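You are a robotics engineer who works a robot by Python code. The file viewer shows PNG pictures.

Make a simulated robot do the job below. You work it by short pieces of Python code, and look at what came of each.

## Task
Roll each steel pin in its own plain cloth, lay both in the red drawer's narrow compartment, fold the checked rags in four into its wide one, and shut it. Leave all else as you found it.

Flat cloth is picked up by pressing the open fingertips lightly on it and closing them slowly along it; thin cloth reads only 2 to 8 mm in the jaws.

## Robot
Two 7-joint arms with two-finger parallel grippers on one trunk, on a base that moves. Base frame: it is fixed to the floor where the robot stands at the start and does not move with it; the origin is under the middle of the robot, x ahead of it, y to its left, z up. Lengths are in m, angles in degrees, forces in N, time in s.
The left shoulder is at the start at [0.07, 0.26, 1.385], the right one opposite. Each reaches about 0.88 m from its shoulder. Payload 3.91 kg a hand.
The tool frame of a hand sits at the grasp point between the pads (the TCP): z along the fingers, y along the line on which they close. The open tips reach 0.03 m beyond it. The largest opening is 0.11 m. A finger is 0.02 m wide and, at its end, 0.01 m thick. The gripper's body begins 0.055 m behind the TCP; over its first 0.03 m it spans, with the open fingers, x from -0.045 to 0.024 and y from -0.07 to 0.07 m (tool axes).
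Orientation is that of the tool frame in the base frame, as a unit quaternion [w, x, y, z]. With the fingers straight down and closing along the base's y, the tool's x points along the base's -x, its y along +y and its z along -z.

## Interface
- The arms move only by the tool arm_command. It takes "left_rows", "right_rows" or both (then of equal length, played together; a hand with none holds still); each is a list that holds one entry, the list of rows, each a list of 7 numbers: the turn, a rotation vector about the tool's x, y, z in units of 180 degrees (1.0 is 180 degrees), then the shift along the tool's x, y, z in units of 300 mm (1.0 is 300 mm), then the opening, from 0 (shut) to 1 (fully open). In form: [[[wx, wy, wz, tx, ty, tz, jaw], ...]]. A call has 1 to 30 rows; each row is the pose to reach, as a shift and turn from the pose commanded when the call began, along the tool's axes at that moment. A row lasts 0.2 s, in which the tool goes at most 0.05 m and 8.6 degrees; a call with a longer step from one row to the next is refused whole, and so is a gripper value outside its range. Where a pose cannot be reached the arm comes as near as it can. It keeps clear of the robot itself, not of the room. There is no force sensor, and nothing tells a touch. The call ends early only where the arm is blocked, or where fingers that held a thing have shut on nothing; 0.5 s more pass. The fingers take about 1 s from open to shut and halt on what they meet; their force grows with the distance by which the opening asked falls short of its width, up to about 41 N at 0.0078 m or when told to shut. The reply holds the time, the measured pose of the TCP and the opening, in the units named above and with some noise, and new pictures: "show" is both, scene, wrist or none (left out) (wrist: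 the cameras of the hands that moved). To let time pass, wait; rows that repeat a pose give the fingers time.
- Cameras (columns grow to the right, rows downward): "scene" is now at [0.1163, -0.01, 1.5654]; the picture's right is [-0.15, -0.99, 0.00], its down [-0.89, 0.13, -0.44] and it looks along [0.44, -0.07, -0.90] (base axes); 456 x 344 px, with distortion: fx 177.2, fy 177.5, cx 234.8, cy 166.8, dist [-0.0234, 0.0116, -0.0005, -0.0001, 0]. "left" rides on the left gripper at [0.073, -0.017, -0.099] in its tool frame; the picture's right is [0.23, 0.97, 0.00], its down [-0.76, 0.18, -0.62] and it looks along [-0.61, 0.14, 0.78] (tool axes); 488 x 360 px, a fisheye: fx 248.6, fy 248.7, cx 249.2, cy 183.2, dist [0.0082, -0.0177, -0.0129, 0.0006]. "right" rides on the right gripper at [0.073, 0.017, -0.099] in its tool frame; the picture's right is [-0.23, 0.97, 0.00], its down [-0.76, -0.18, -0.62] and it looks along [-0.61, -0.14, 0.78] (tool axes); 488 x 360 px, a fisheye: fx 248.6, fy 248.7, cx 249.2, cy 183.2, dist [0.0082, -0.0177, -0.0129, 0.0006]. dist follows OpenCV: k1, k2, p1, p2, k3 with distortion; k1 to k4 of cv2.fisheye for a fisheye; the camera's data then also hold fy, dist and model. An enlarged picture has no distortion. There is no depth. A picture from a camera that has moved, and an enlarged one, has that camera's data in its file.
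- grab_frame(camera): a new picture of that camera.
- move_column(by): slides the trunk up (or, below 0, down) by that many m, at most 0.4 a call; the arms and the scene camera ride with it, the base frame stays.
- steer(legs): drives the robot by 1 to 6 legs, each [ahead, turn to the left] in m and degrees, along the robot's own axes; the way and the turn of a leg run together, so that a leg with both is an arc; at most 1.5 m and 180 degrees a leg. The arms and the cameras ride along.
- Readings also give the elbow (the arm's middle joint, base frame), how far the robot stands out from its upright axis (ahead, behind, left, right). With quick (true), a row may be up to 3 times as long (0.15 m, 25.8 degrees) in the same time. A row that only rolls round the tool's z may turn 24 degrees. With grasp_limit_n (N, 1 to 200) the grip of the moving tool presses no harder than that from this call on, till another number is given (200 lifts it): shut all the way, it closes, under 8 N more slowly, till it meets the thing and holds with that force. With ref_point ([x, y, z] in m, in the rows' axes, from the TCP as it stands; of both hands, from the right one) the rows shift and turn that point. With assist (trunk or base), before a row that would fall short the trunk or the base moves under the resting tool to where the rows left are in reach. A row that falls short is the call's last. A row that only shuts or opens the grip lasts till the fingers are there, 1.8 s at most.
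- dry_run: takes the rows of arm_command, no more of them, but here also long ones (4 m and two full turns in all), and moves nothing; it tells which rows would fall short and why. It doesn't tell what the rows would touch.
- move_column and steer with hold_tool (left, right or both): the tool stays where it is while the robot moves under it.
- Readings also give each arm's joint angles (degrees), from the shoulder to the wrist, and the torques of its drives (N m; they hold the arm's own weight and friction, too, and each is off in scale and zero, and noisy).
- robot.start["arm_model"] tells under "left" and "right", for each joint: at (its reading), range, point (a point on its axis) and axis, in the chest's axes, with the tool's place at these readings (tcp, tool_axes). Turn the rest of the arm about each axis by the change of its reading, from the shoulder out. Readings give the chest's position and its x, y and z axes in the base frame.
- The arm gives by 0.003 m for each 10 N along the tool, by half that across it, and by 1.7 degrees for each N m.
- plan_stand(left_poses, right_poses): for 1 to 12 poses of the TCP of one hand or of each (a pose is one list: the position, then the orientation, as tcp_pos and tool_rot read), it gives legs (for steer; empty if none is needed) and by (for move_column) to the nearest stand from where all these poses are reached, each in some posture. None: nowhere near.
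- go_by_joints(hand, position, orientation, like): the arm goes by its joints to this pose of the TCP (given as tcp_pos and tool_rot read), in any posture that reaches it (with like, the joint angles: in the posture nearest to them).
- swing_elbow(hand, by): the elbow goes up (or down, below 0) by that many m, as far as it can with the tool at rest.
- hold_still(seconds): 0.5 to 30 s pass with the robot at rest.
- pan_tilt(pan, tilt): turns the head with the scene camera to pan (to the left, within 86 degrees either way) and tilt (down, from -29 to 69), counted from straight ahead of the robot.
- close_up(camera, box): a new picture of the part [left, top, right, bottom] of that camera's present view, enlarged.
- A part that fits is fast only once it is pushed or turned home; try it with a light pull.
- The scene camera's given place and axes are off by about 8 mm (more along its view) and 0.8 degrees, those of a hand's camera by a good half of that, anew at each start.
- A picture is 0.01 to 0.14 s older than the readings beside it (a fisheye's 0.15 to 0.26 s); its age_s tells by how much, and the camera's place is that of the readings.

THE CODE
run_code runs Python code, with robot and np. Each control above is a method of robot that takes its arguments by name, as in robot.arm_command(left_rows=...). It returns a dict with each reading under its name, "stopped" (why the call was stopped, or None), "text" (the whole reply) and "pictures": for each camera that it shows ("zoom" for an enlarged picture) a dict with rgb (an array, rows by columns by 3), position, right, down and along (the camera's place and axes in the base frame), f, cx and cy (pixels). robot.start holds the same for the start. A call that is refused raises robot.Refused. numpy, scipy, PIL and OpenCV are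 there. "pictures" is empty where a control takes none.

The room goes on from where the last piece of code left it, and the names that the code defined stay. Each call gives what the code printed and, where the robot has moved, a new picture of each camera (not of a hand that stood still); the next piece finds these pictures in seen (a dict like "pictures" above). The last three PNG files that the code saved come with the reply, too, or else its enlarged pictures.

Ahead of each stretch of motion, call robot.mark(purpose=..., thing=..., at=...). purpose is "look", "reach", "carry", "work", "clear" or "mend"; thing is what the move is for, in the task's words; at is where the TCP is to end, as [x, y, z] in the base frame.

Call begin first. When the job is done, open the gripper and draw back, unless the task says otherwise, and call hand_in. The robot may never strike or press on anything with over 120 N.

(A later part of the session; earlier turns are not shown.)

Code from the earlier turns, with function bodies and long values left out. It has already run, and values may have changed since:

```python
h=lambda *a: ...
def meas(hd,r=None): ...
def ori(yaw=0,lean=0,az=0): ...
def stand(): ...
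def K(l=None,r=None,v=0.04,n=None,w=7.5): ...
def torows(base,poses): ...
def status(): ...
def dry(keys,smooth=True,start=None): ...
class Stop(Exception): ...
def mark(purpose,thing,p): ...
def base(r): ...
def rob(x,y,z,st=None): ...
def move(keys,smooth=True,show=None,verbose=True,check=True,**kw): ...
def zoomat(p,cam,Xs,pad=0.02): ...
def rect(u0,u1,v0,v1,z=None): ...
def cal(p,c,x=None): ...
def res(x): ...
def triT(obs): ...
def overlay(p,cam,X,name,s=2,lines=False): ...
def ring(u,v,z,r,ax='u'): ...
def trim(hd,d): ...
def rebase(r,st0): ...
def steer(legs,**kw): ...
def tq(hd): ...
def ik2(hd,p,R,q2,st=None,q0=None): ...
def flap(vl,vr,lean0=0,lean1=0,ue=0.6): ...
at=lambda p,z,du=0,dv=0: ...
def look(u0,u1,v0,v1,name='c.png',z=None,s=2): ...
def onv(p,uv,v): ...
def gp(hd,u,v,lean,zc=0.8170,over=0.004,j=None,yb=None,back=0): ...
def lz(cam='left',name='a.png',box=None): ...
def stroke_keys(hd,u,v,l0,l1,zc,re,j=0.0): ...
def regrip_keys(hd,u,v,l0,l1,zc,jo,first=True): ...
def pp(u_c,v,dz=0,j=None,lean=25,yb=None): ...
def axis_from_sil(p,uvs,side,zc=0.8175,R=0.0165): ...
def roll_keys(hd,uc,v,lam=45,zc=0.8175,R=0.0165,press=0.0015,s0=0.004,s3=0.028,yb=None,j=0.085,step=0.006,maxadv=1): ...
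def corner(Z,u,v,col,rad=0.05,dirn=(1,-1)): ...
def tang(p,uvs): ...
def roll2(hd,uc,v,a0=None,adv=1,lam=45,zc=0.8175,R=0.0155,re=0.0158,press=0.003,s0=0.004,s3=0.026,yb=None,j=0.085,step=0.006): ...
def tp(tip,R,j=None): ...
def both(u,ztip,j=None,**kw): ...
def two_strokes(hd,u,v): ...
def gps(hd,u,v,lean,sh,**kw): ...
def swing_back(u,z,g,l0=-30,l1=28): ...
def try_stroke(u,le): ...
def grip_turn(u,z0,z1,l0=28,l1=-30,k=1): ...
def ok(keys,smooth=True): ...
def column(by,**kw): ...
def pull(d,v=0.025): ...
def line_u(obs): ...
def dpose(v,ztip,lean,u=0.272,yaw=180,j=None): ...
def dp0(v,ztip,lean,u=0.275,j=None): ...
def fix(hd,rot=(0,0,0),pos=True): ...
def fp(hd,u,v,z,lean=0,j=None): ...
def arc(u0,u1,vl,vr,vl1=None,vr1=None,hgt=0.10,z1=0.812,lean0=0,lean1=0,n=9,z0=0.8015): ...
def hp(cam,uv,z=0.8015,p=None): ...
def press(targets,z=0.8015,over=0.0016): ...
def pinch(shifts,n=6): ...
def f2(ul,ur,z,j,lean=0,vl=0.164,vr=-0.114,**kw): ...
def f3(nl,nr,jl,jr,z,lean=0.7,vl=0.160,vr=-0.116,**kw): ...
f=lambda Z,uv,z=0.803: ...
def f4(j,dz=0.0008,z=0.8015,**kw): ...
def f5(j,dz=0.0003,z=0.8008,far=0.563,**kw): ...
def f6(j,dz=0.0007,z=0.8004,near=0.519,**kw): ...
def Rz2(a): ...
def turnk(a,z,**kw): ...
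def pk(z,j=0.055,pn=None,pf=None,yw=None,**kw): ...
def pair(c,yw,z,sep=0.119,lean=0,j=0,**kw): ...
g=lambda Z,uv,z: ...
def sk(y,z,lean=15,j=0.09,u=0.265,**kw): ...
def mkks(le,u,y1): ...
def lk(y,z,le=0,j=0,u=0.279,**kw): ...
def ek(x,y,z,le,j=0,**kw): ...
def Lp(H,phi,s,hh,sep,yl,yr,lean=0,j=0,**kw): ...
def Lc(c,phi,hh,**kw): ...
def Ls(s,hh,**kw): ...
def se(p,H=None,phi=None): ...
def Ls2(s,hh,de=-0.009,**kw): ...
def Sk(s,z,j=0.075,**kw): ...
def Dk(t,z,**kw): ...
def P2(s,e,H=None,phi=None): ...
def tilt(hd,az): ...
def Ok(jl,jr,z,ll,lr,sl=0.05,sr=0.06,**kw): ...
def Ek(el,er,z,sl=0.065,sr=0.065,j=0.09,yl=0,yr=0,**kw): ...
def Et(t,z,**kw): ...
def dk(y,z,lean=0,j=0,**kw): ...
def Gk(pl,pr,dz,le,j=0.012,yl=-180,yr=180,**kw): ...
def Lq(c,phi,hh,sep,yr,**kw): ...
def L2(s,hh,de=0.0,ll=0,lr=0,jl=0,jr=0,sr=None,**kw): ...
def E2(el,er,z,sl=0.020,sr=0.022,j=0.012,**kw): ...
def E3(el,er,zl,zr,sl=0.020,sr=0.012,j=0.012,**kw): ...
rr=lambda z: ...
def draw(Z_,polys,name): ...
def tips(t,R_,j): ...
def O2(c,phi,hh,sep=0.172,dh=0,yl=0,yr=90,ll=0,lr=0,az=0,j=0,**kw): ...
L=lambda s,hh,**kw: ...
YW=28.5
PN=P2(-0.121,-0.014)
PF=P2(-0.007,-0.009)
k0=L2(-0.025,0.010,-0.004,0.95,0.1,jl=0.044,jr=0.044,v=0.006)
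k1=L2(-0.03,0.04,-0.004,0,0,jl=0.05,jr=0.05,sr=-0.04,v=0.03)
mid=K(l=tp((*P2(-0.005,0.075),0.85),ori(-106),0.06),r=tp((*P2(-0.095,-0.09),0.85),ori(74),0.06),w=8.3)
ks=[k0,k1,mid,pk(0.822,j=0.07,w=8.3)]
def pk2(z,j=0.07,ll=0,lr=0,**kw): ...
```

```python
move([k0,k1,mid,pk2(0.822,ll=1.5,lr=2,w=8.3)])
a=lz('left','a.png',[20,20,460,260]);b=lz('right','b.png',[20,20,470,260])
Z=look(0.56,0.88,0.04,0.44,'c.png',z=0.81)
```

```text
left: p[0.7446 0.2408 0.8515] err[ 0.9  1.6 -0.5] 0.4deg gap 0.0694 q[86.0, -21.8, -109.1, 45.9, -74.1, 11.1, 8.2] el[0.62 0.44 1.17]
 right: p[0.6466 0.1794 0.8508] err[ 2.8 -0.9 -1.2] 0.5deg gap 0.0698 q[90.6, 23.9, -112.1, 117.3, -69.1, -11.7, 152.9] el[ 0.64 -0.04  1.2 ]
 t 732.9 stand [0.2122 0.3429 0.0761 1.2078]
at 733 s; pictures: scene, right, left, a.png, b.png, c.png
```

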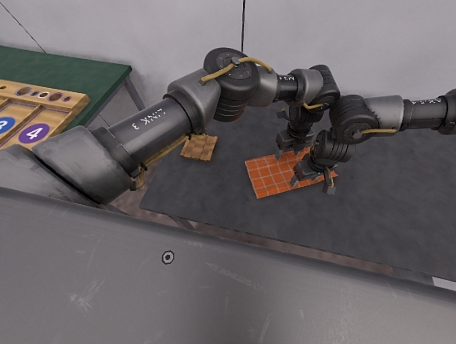

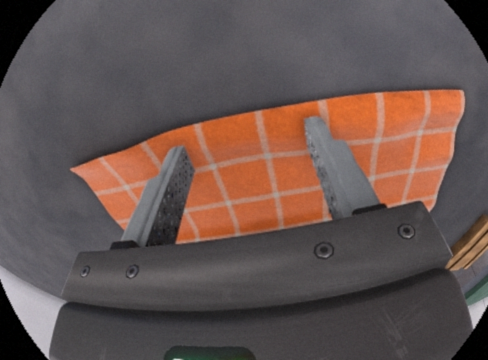

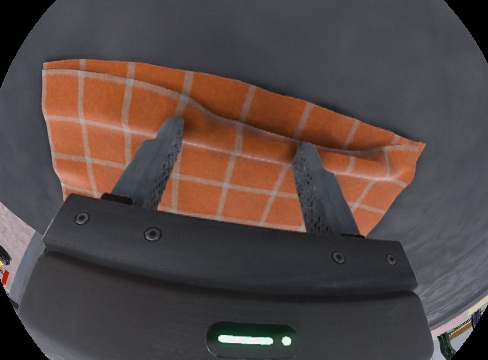

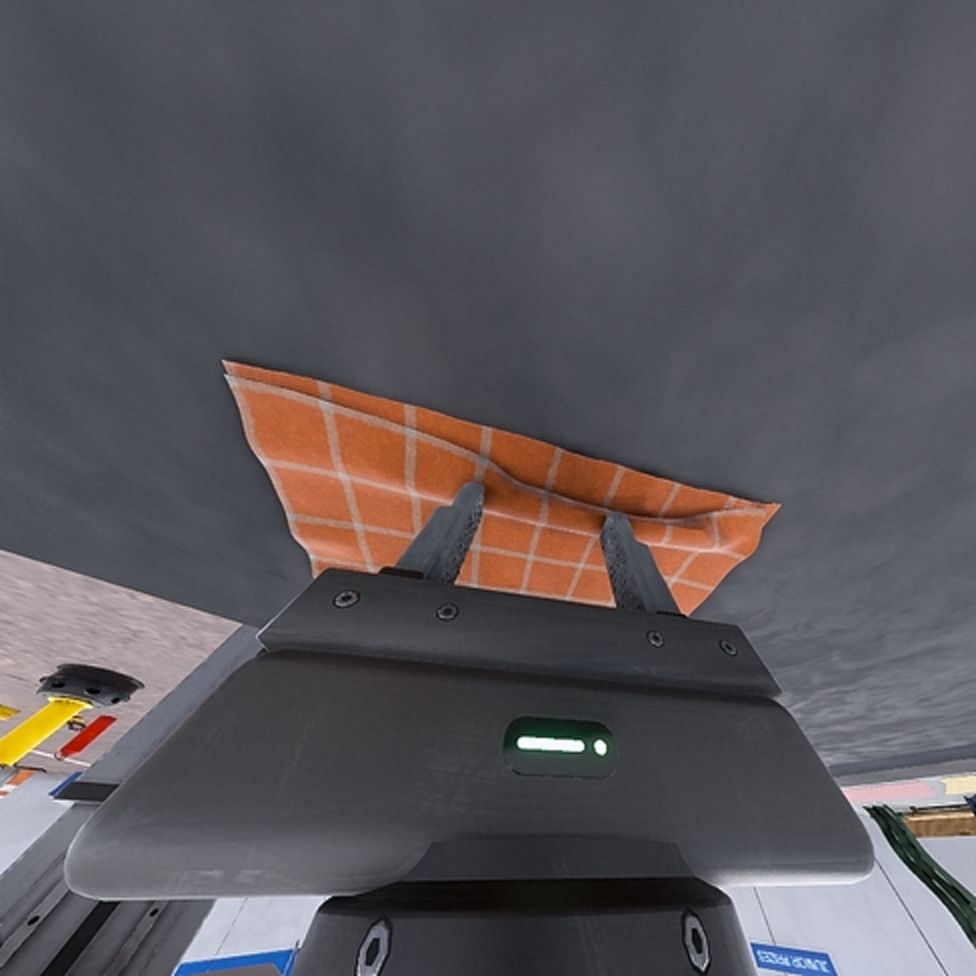

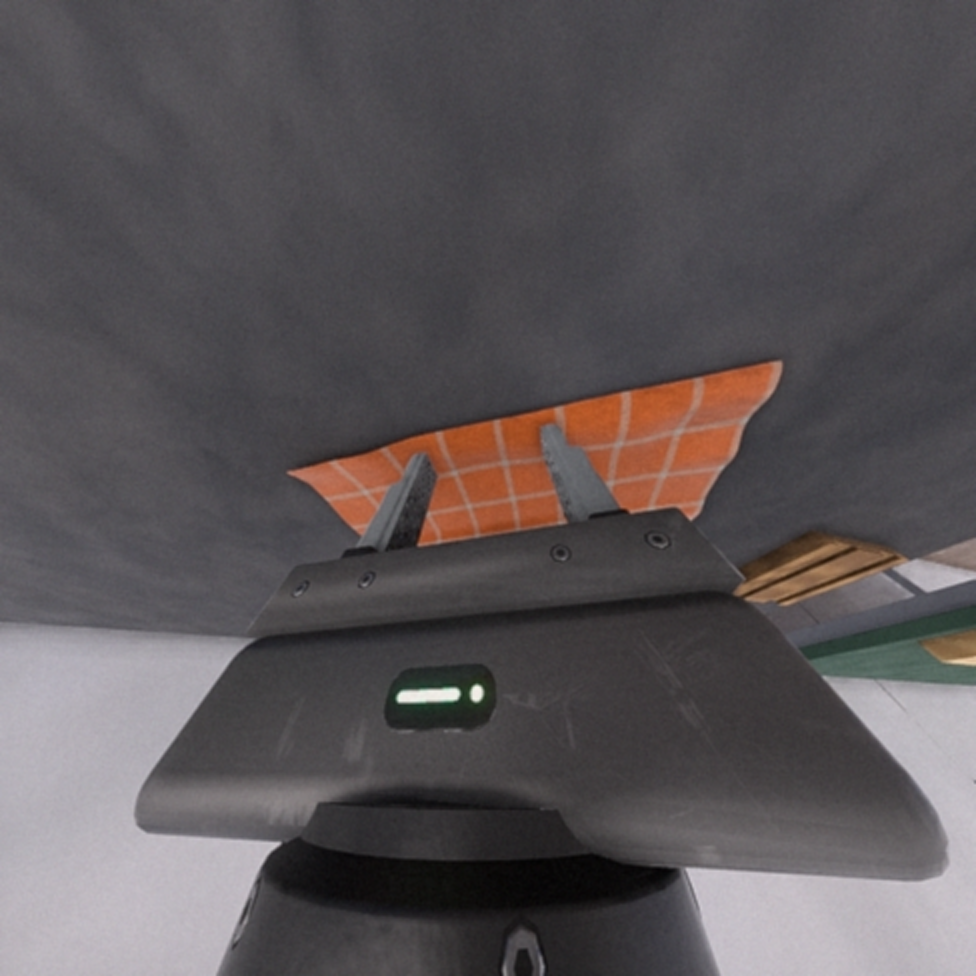

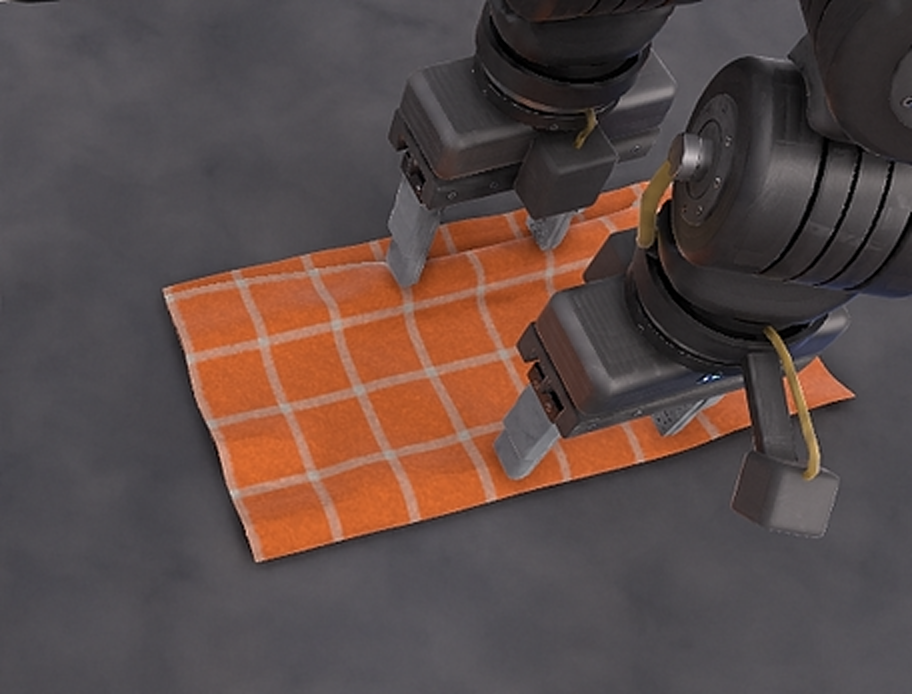

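```python
for nm,Z_,uv,z in [('Lbot',a,(222,360),.802),('Ltop',a,(224,375),.804),('Rbot',a,(781,504),.802),('Rtop',a,(761,507),.804),('botstripe',a,(558,448),.802),('topstripe1',a,(543,508),.812),('topstripe2',a,(536,557),.804),('ridge',a,(547,490),.812),('Rc',b,(287,472),.803),('Lc',b,(782,361),.803),('crease',b,(496,420),.804),('stripe',b,(505,462),.804),('crease',b,(438,432),.804),('crease',b,(558,408),.804)]:
    print(nm,se(g(Z_,uv,z)))
for hd_ in ('left','right'):
    p,R=meas(hd_)[:2];print(hd_,se(p+R.apply([0,0,0.03])))
```

```text
Lbot [0.029 0.152]
Ltop [0.024 0.153]
Rbot [ 0.025 -0.156]
Rtop [ 0.021 -0.142]
botstripe [ 0.026 -0.006]
topstripe1 [-0.007 -0.004]
topstripe2 [-0.054 -0.008]
ridge [ 0.004 -0.005]
Rc [-0.126 -0.174]
Lc [-0.128  0.157]
crease [-0.131 -0.007]
stripe [-0.097 -0.007]
crease [-0.132 -0.048]
crease [-0.13   0.032]
left [-0.006 -0.008]
right [-0.119 -0.016]
at 733 s; pictures: none, as the robot has not moved
```

```python
PN=P2(-0.121,-0.0105);PF=P2(-0.007,-0.0085)
mark('work','orange checked rag: second fold',(*PN,0.832))
move([pk2(0.811,ll=1.5,lr=2,n=1)],verbose=False)
press({'left':PF,'right':PN},z=0.8030,over=0.0024)
pinch({'left':(0,0,0),'right':(0,0,0)},n=12)
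a=lz('left','a.png',[160,50,340,200]);b=lz('right','b.png',[160,50,340,200])
```

```text
give {'left': 2.4, 'right': 1.5}
gap {'left': 0.0065, 'right': 0.0056}
at 744 s; pictures: scene, right, left, a.png, b.png
```

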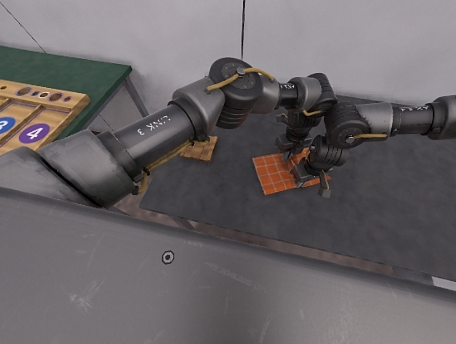

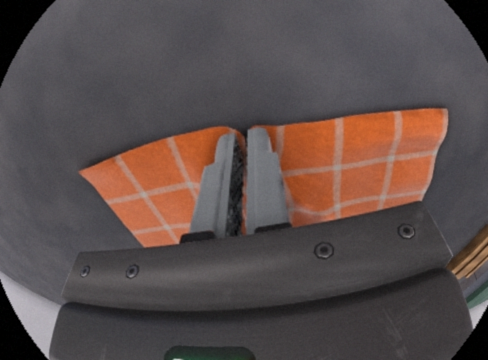

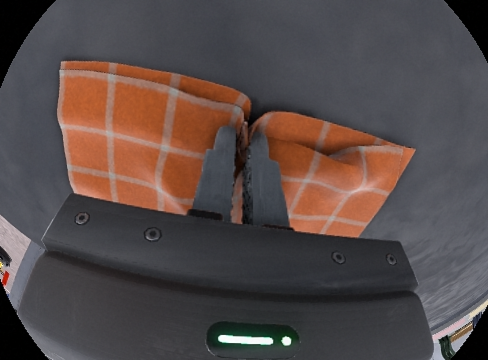

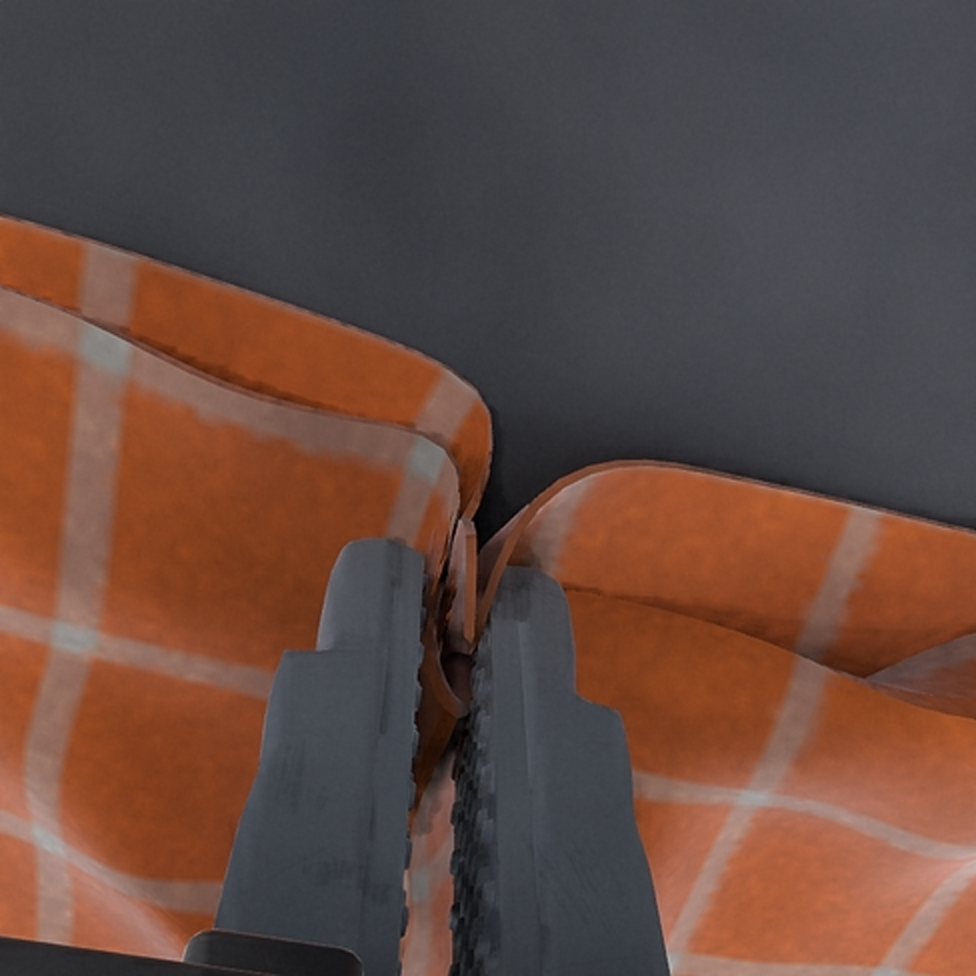

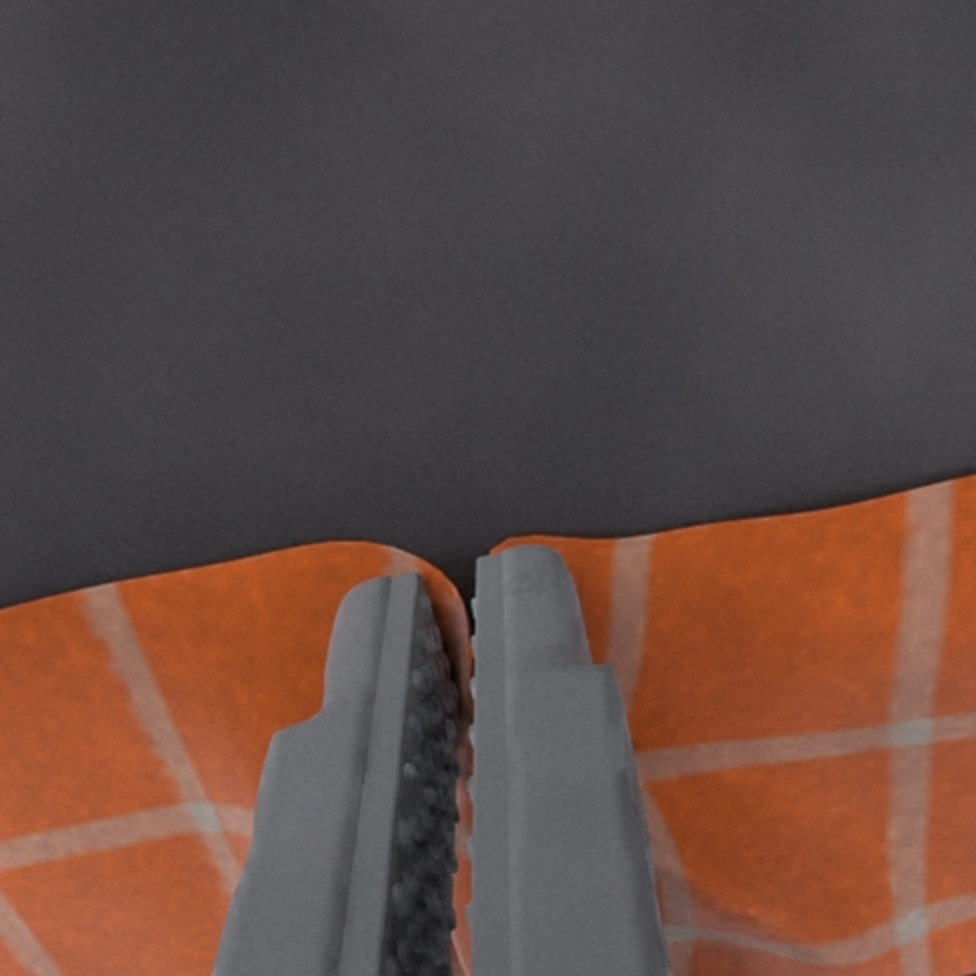

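```python
move([pk2(0.832,j=0,ll=1.5,lr=2,n=3)])
a=lz('left','a.png',[100,30,400,220]);b=lz('right','b.png',[100,30,400,220])
```

```text
left: p[0.7444 0.2403 0.8614] err[ 0.9  0.8 -0.6] 0.2deg gap 0.0047 q[86.9, -21.9, -108.4, 46.2, -75.3, 11.4, 8.2] el[0.62 0.43 1.18]
 right: p[0.6451 0.1822 0.8608] err[ 2.9 -1.2 -1.2] 0.4deg gap 0.0031 q[92.0, 23.4, -112.1, 118.3, -69.3, -10.5, 154.5] el[ 0.64 -0.04  1.21]
 t 745.3 stand [0.2121 0.3419 0.071  1.2086]
at 745 s; pictures: scene, right, left, a.png, b.png
```

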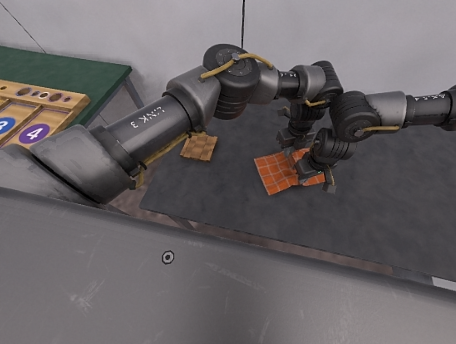

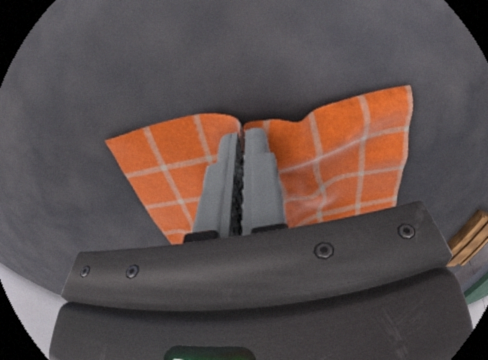

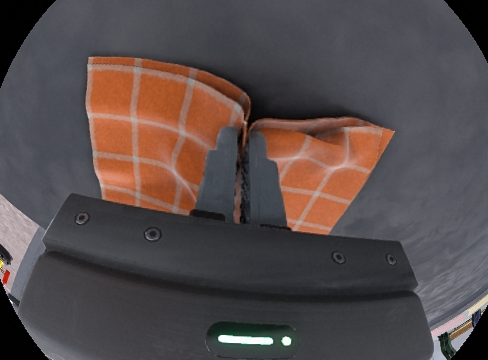

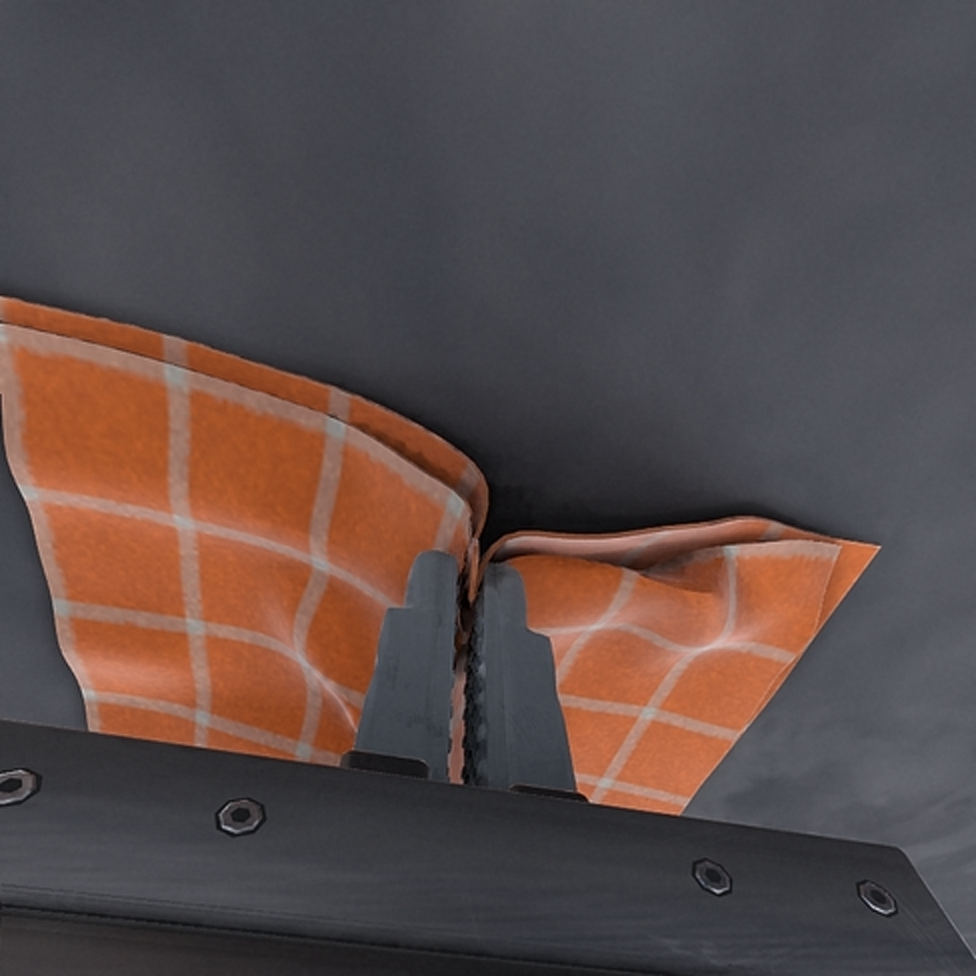

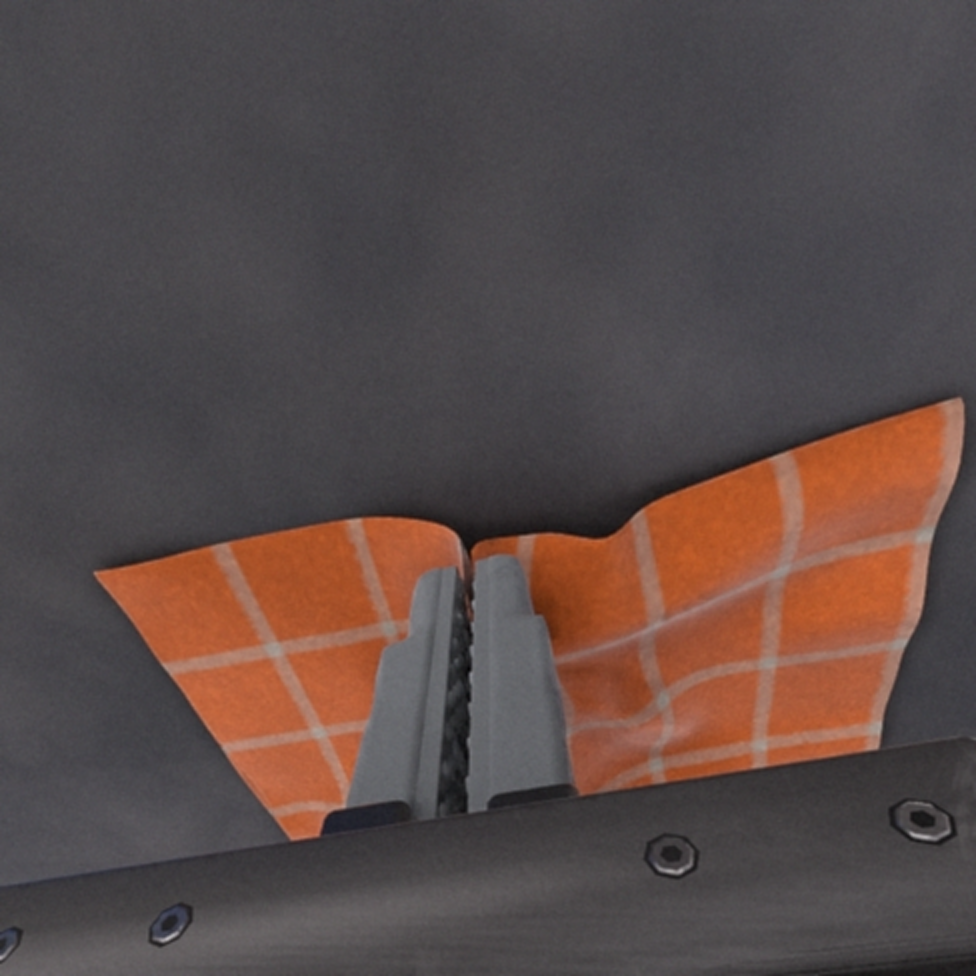

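```python
SEP2=float(np.linalg.norm(PF-PN));c0=(PF+PN)/2;yw0=float(np.degrees(np.arctan2(*(PF-PN)[::-1])));print(SEP2,yw0)
def pair2(c,yw,z,ll,lr,**kw):
    d=SEP2/2*np.array([np.cos(np.radians(yw)),np.sin(np.radians(yw))]);c=np.array(c[:2],float)
    return K(l=tp((*(c+d),z),ori(yw-180,ll,yw+180),0),r=tp((*(c-d),z),ori(yw,lr,yw),0),**kw)
ks=[pair2(c0,yw0,0.90,1.5,2),pair2(c0+[0.012,0.02],42,0.96,1.2,1.5),pair2(rob(0.52,-0.02,0),84,0.985,0,0)]
print(ok(ks))
mark('carry','orange checked rag',(0.21,-0.38,0.71))
move(ks,verbose=False)
r=steer([[0,-86],[0.285,0]])
Zs=look(0.12,0.42,-0.58,-0.28,z=0.75)
zl=lz('left','a.png',[120,10,380,230]);zr=lz('right','b.png',[120,10,380,230])
```

```text
0.11401754250991386 29.00508600525418
True
 left: p[ 0.3052 -0.4638  1.0141] err[ 2.2 -0.9 -0.9] 0.2deg gap 0.0043 q[112.2, 2.7, -112.3, 89.7, -69.1, 22.4, 80.9] el[ 0.51 -0.35  1.34]
 right: p[ 0.189  -0.4593  1.0148] err[-0.  -0.8 -0.2] 0.5deg gap 0.0031 q[112.6, 9.3, -111.4, 98.0, -69.2, 19.4, 93.9] el[-0.03 -0.38  1.34]
 t 755.3 stand [  0.2311   0.0594 -86.1204   1.2087]
at 758 s; pictures: scene, right, left, c.png, a.png, b.png
```

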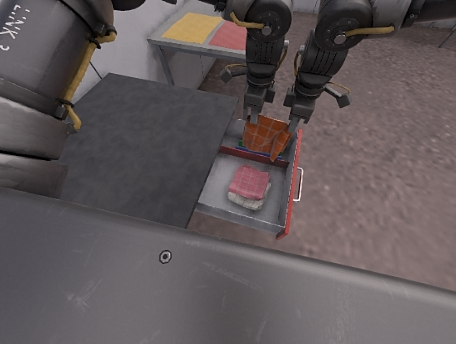

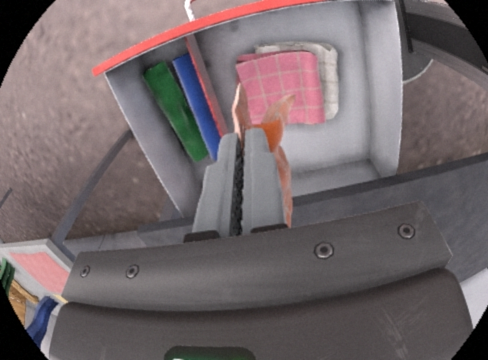

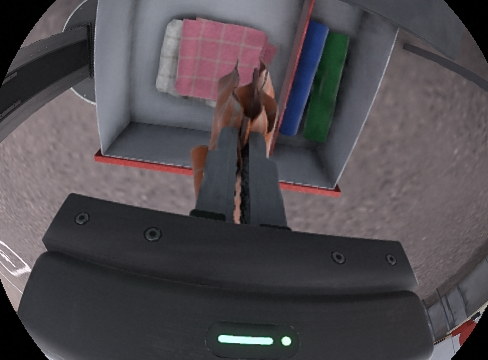

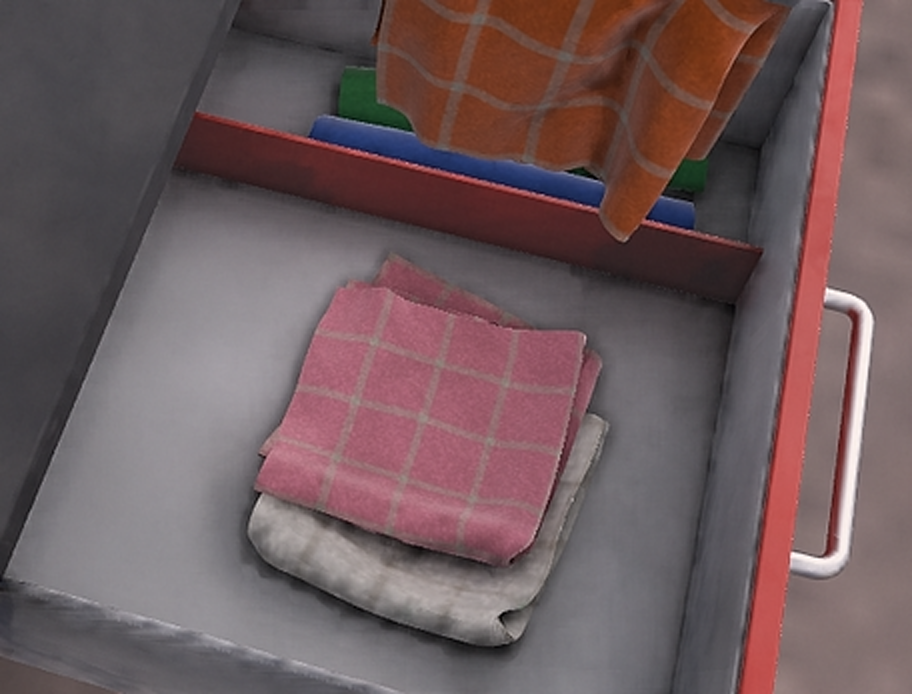

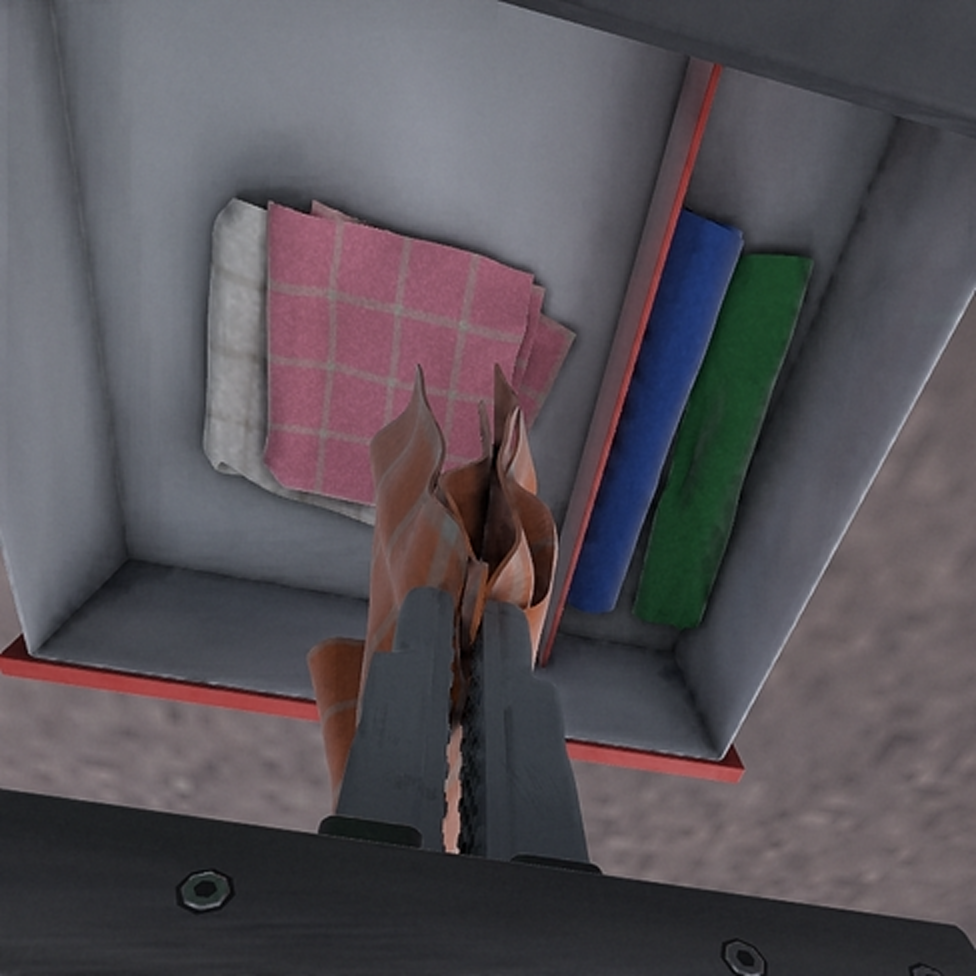

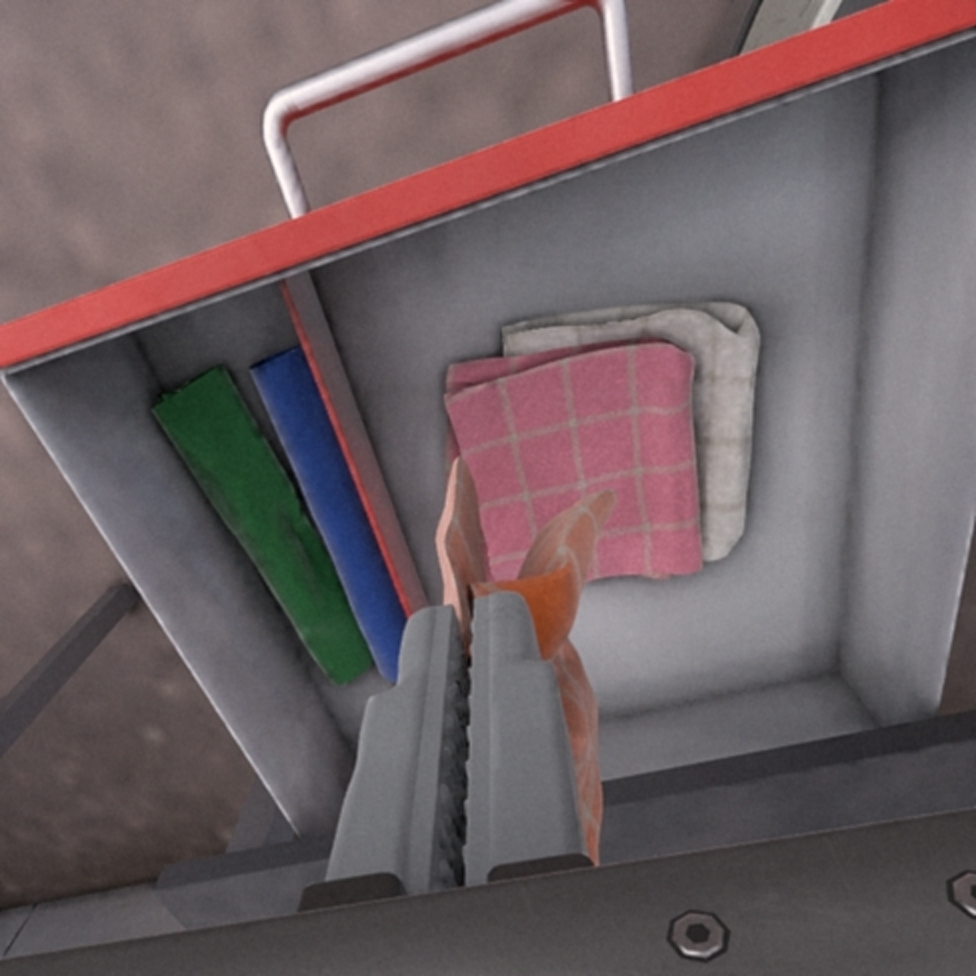

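```python
Z2=look(0.17,0.34,-0.50,-0.40,'c.png',z=0.91)
print('near crease corner',triT([(Zs,h(622,241)),(zr,h(610,492)),(zl,h(310,650))]))
print('far crease corner',triT([(Zs,h(700,160)),(zr,h(458,458))]))
print('near hem corner',triT([(Zs,h(378,105)),(zl,h(418,365))]))
print('pink',triT([(Zs,h(393,254)),(zl,h(576,334))]),triT([(Zs,h(337,293)),(zl,h(532,274))]),triT([(Zs,h(585,335)),(zr,h(445,395))]),triT([(Zs,h(254,489)),(zl,h(268,201))]))
for o in [[(Zs,h(425,417)),(zl,h(395,380)),(zr,h(582,485))],[(Zs,h(475,499)),(zl,h(327,433)),(zr,h(634,412))],[(Zs,h(338,466)),(zl,h(333,293)),(zr,h(645,537))],[(Zs,h(376,343)),(zl,h(466,326))],[(Zs,h(506,379)),(zr,h(515,438))]]: print(triT(o))
print('divider',triT([(zr,h(284,283)),(Zs,h(762,249))]))
```

```text
near crease corner (array([ 0.2141, -0.4143,  0.8596]), [0.0034, 0.0047, 0.0075])
far crease corner (array([ 0.186 , -0.4698,  0.8588]), [0.0006, 0.0006])
near hem corner (array([ 0.3336, -0.443 ,  0.8784]), [0.0053, 0.0053])
pink (array([ 0.3295, -0.5247,  0.6285]), [0.0018, 0.0018]) (array([ 0.355 , -0.4906,  0.626 ]), [0.0011, 0.0011]) (array([ 0.2048, -0.4909,  0.647 ]), [0.0013, 0.0013]) (array([ 0.3617, -0.3434,  0.6576]), [0.0011, 0.0011])
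(array([ 0.2847, -0.4174,  0.6395]), [0.0022, 0.0025, 0.0007])
(array([ 0.2466, -0.3766,  0.6417]), [0.0017, 0.0017, 0.0001])
(array([ 0.3263, -0.3774,  0.6445]), [0.005, 0.0008, 0.0051])
(array([ 0.3228, -0.4563,  0.6402]), [0.0015, 0.0015])
(array([ 0.243 , -0.4547,  0.6391]), [0.001, 0.001])
divider (array([ 0.1224, -0.5507,  0.6876]), [0.0005, 0.0005])
at 758 s; pictures: c.png
```

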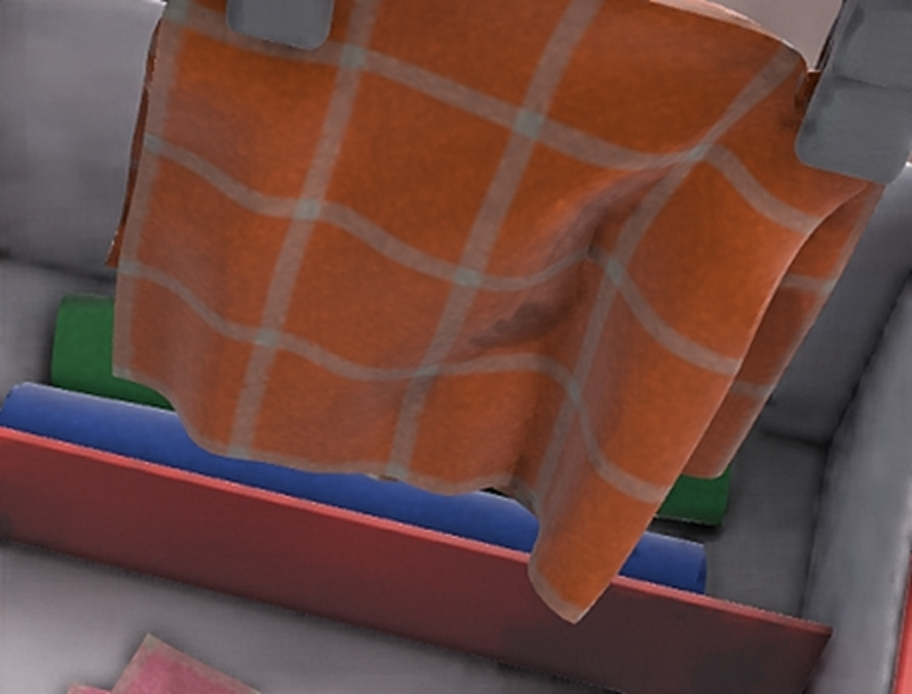

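```python
def dk2(u,y,z,lean=0,j=0,**kw): return pair((u,y),0,z,sep=SEP2,lean=lean,j=j,**kw)
ks=[dk2(0.244,-0.508,0.88,4),dk2(0.242,-0.531,0.803,8,v=0.03),dk2(0.244,-0.527,0.773,8,n=2),dk2(0.259,-0.485,0.763,8,n=3),dk2(0.269,-0.445,0.744,8,n=2)]
rest=[dk2(0.272,-0.405,0.714,8,n=2),dk2(0.272,-0.37,0.681,8,n=2),dk2(0.272,-0.34,0.683,2,n=2)]
dry(ks+rest)
move(ks)
Zs=look(0.15,0.40,-0.56,-0.32,z=0.68)
zl=lz('left','a.png',[170,30,390,220]);zr=lz('right','b.png',[100,30,320,220])
```

```text
dry 19 : every row is in reach
 left: p[ 0.3275 -0.4419  0.772 ] err[ 1.5 -1.1 -1.7] 0.4deg gap 0.0043 q[87.4, 2.6, -125.5, 89.4, -53.6, -9.9, 82.9] el[ 0.51 -0.37  1.17]
 right: p[ 0.2134 -0.4432  0.7735] err[ 1.4 -2.4 -0.2] 0.5deg gap 0.0031 q[86.6, 1.3, -123.7, 89.5, -56.1, -11.2, 91.7] el[ 0.02 -0.4   1.17]
 t 761.5 stand [  0.231    0.0584 -86.1204   1.2097]
at 761 s; pictures: scene, right, left, c.png, a.png, b.png
```

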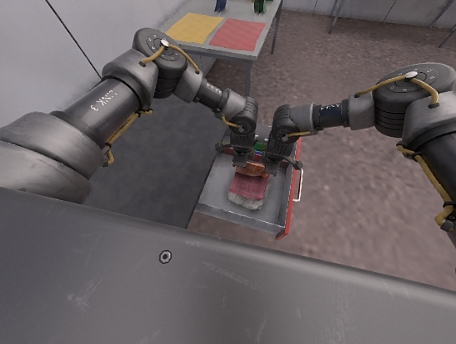

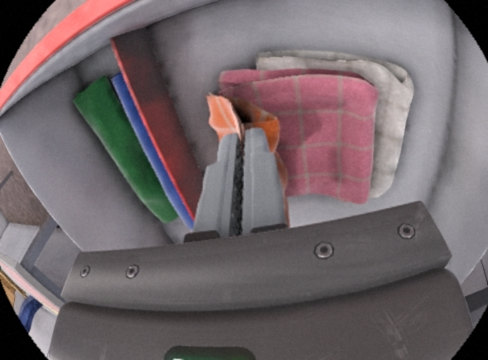

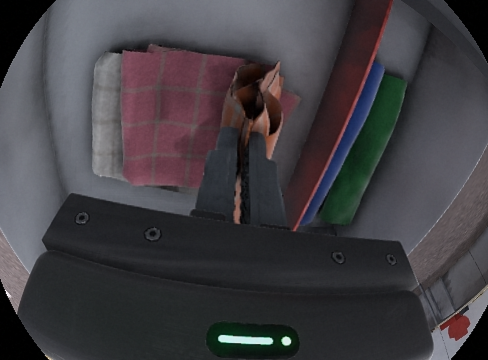

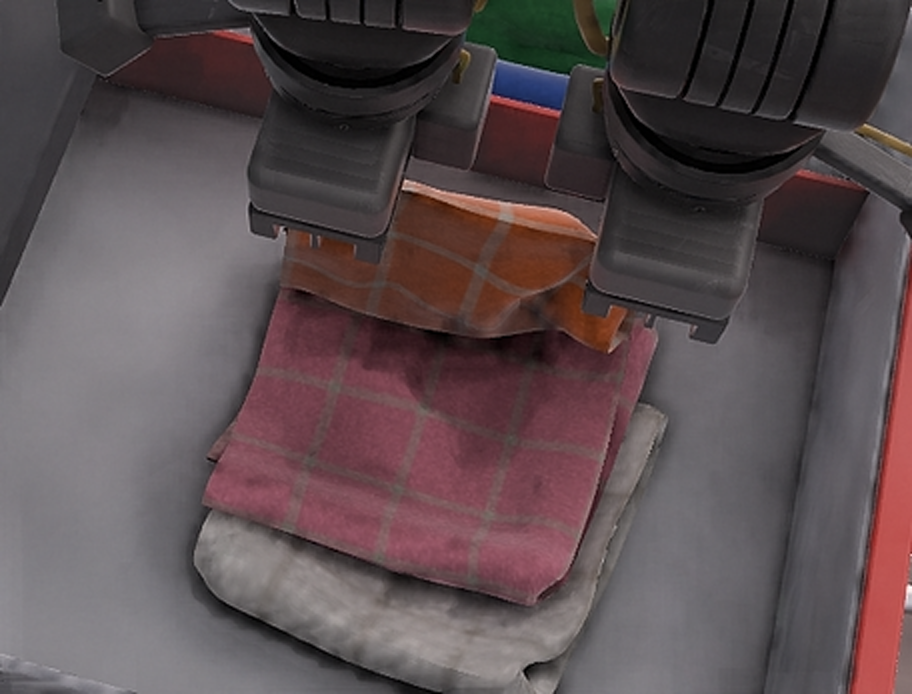

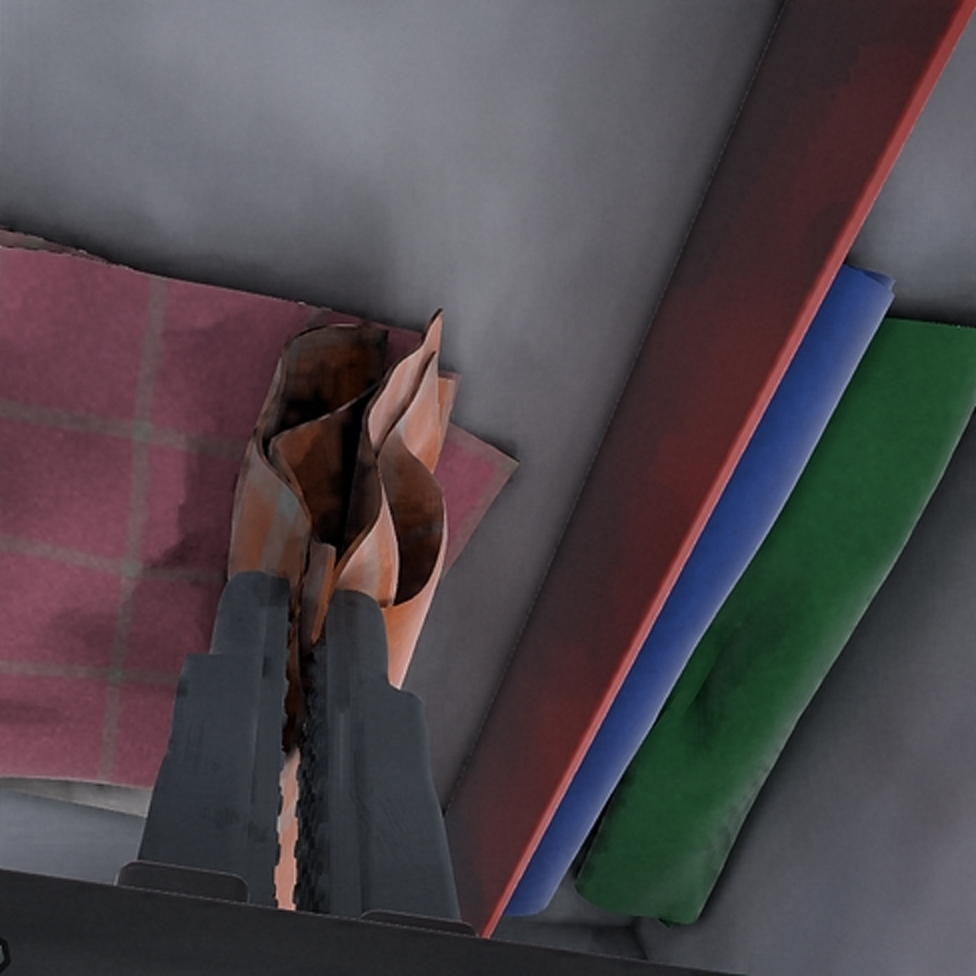

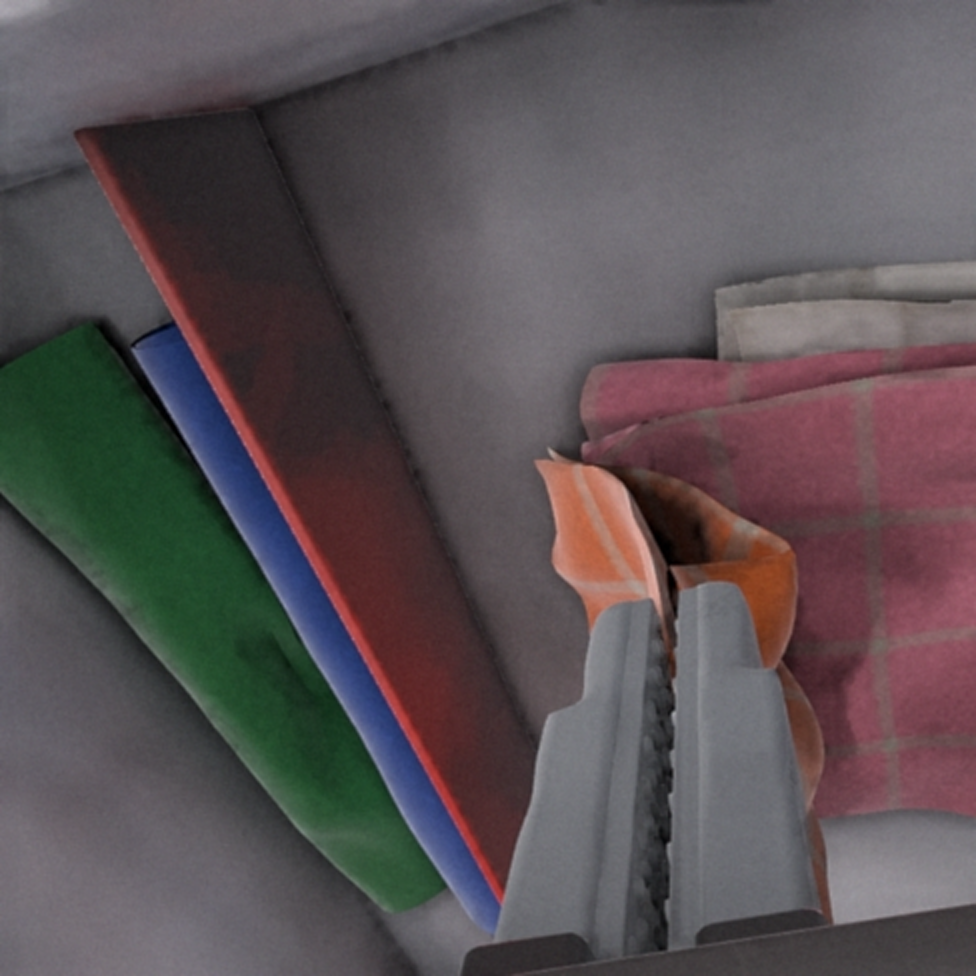

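```python
move([dk2(0.272,-0.402,0.716,8,n=3),dk2(0.272,-0.362,0.683,8,n=3)])
Zs=look(0.15,0.40,-0.56,-0.30,z=0.66)
zl=lz('left','a.png',[170,30,410,230]);zr=lz('right','b.png',[80,30,320,230])
```

```text
left: p[ 0.3299 -0.3591  0.712 ] err[ 0.9 -1.3 -0.7] 0.4deg gap 0.0043 q[77.8, 3.9, -125.7, 97.7, -54.9, -24.3, 88.4] el[ 0.52 -0.36  1.11]
 right: p[ 0.2155 -0.3611  0.7115] err[ 0.5 -3.3 -1.2] 0.5deg gap 0.0031 q[78.4, -1.4, -127.2, 95.7, -55.2, -23.0, 99.9] el[ 0.03 -0.39  1.11]
 t 763.7 stand [  0.2312   0.0584 -86.1204   1.2085]
at 766 s; pictures: scene, right, left, c.png, a.png, b.png
```

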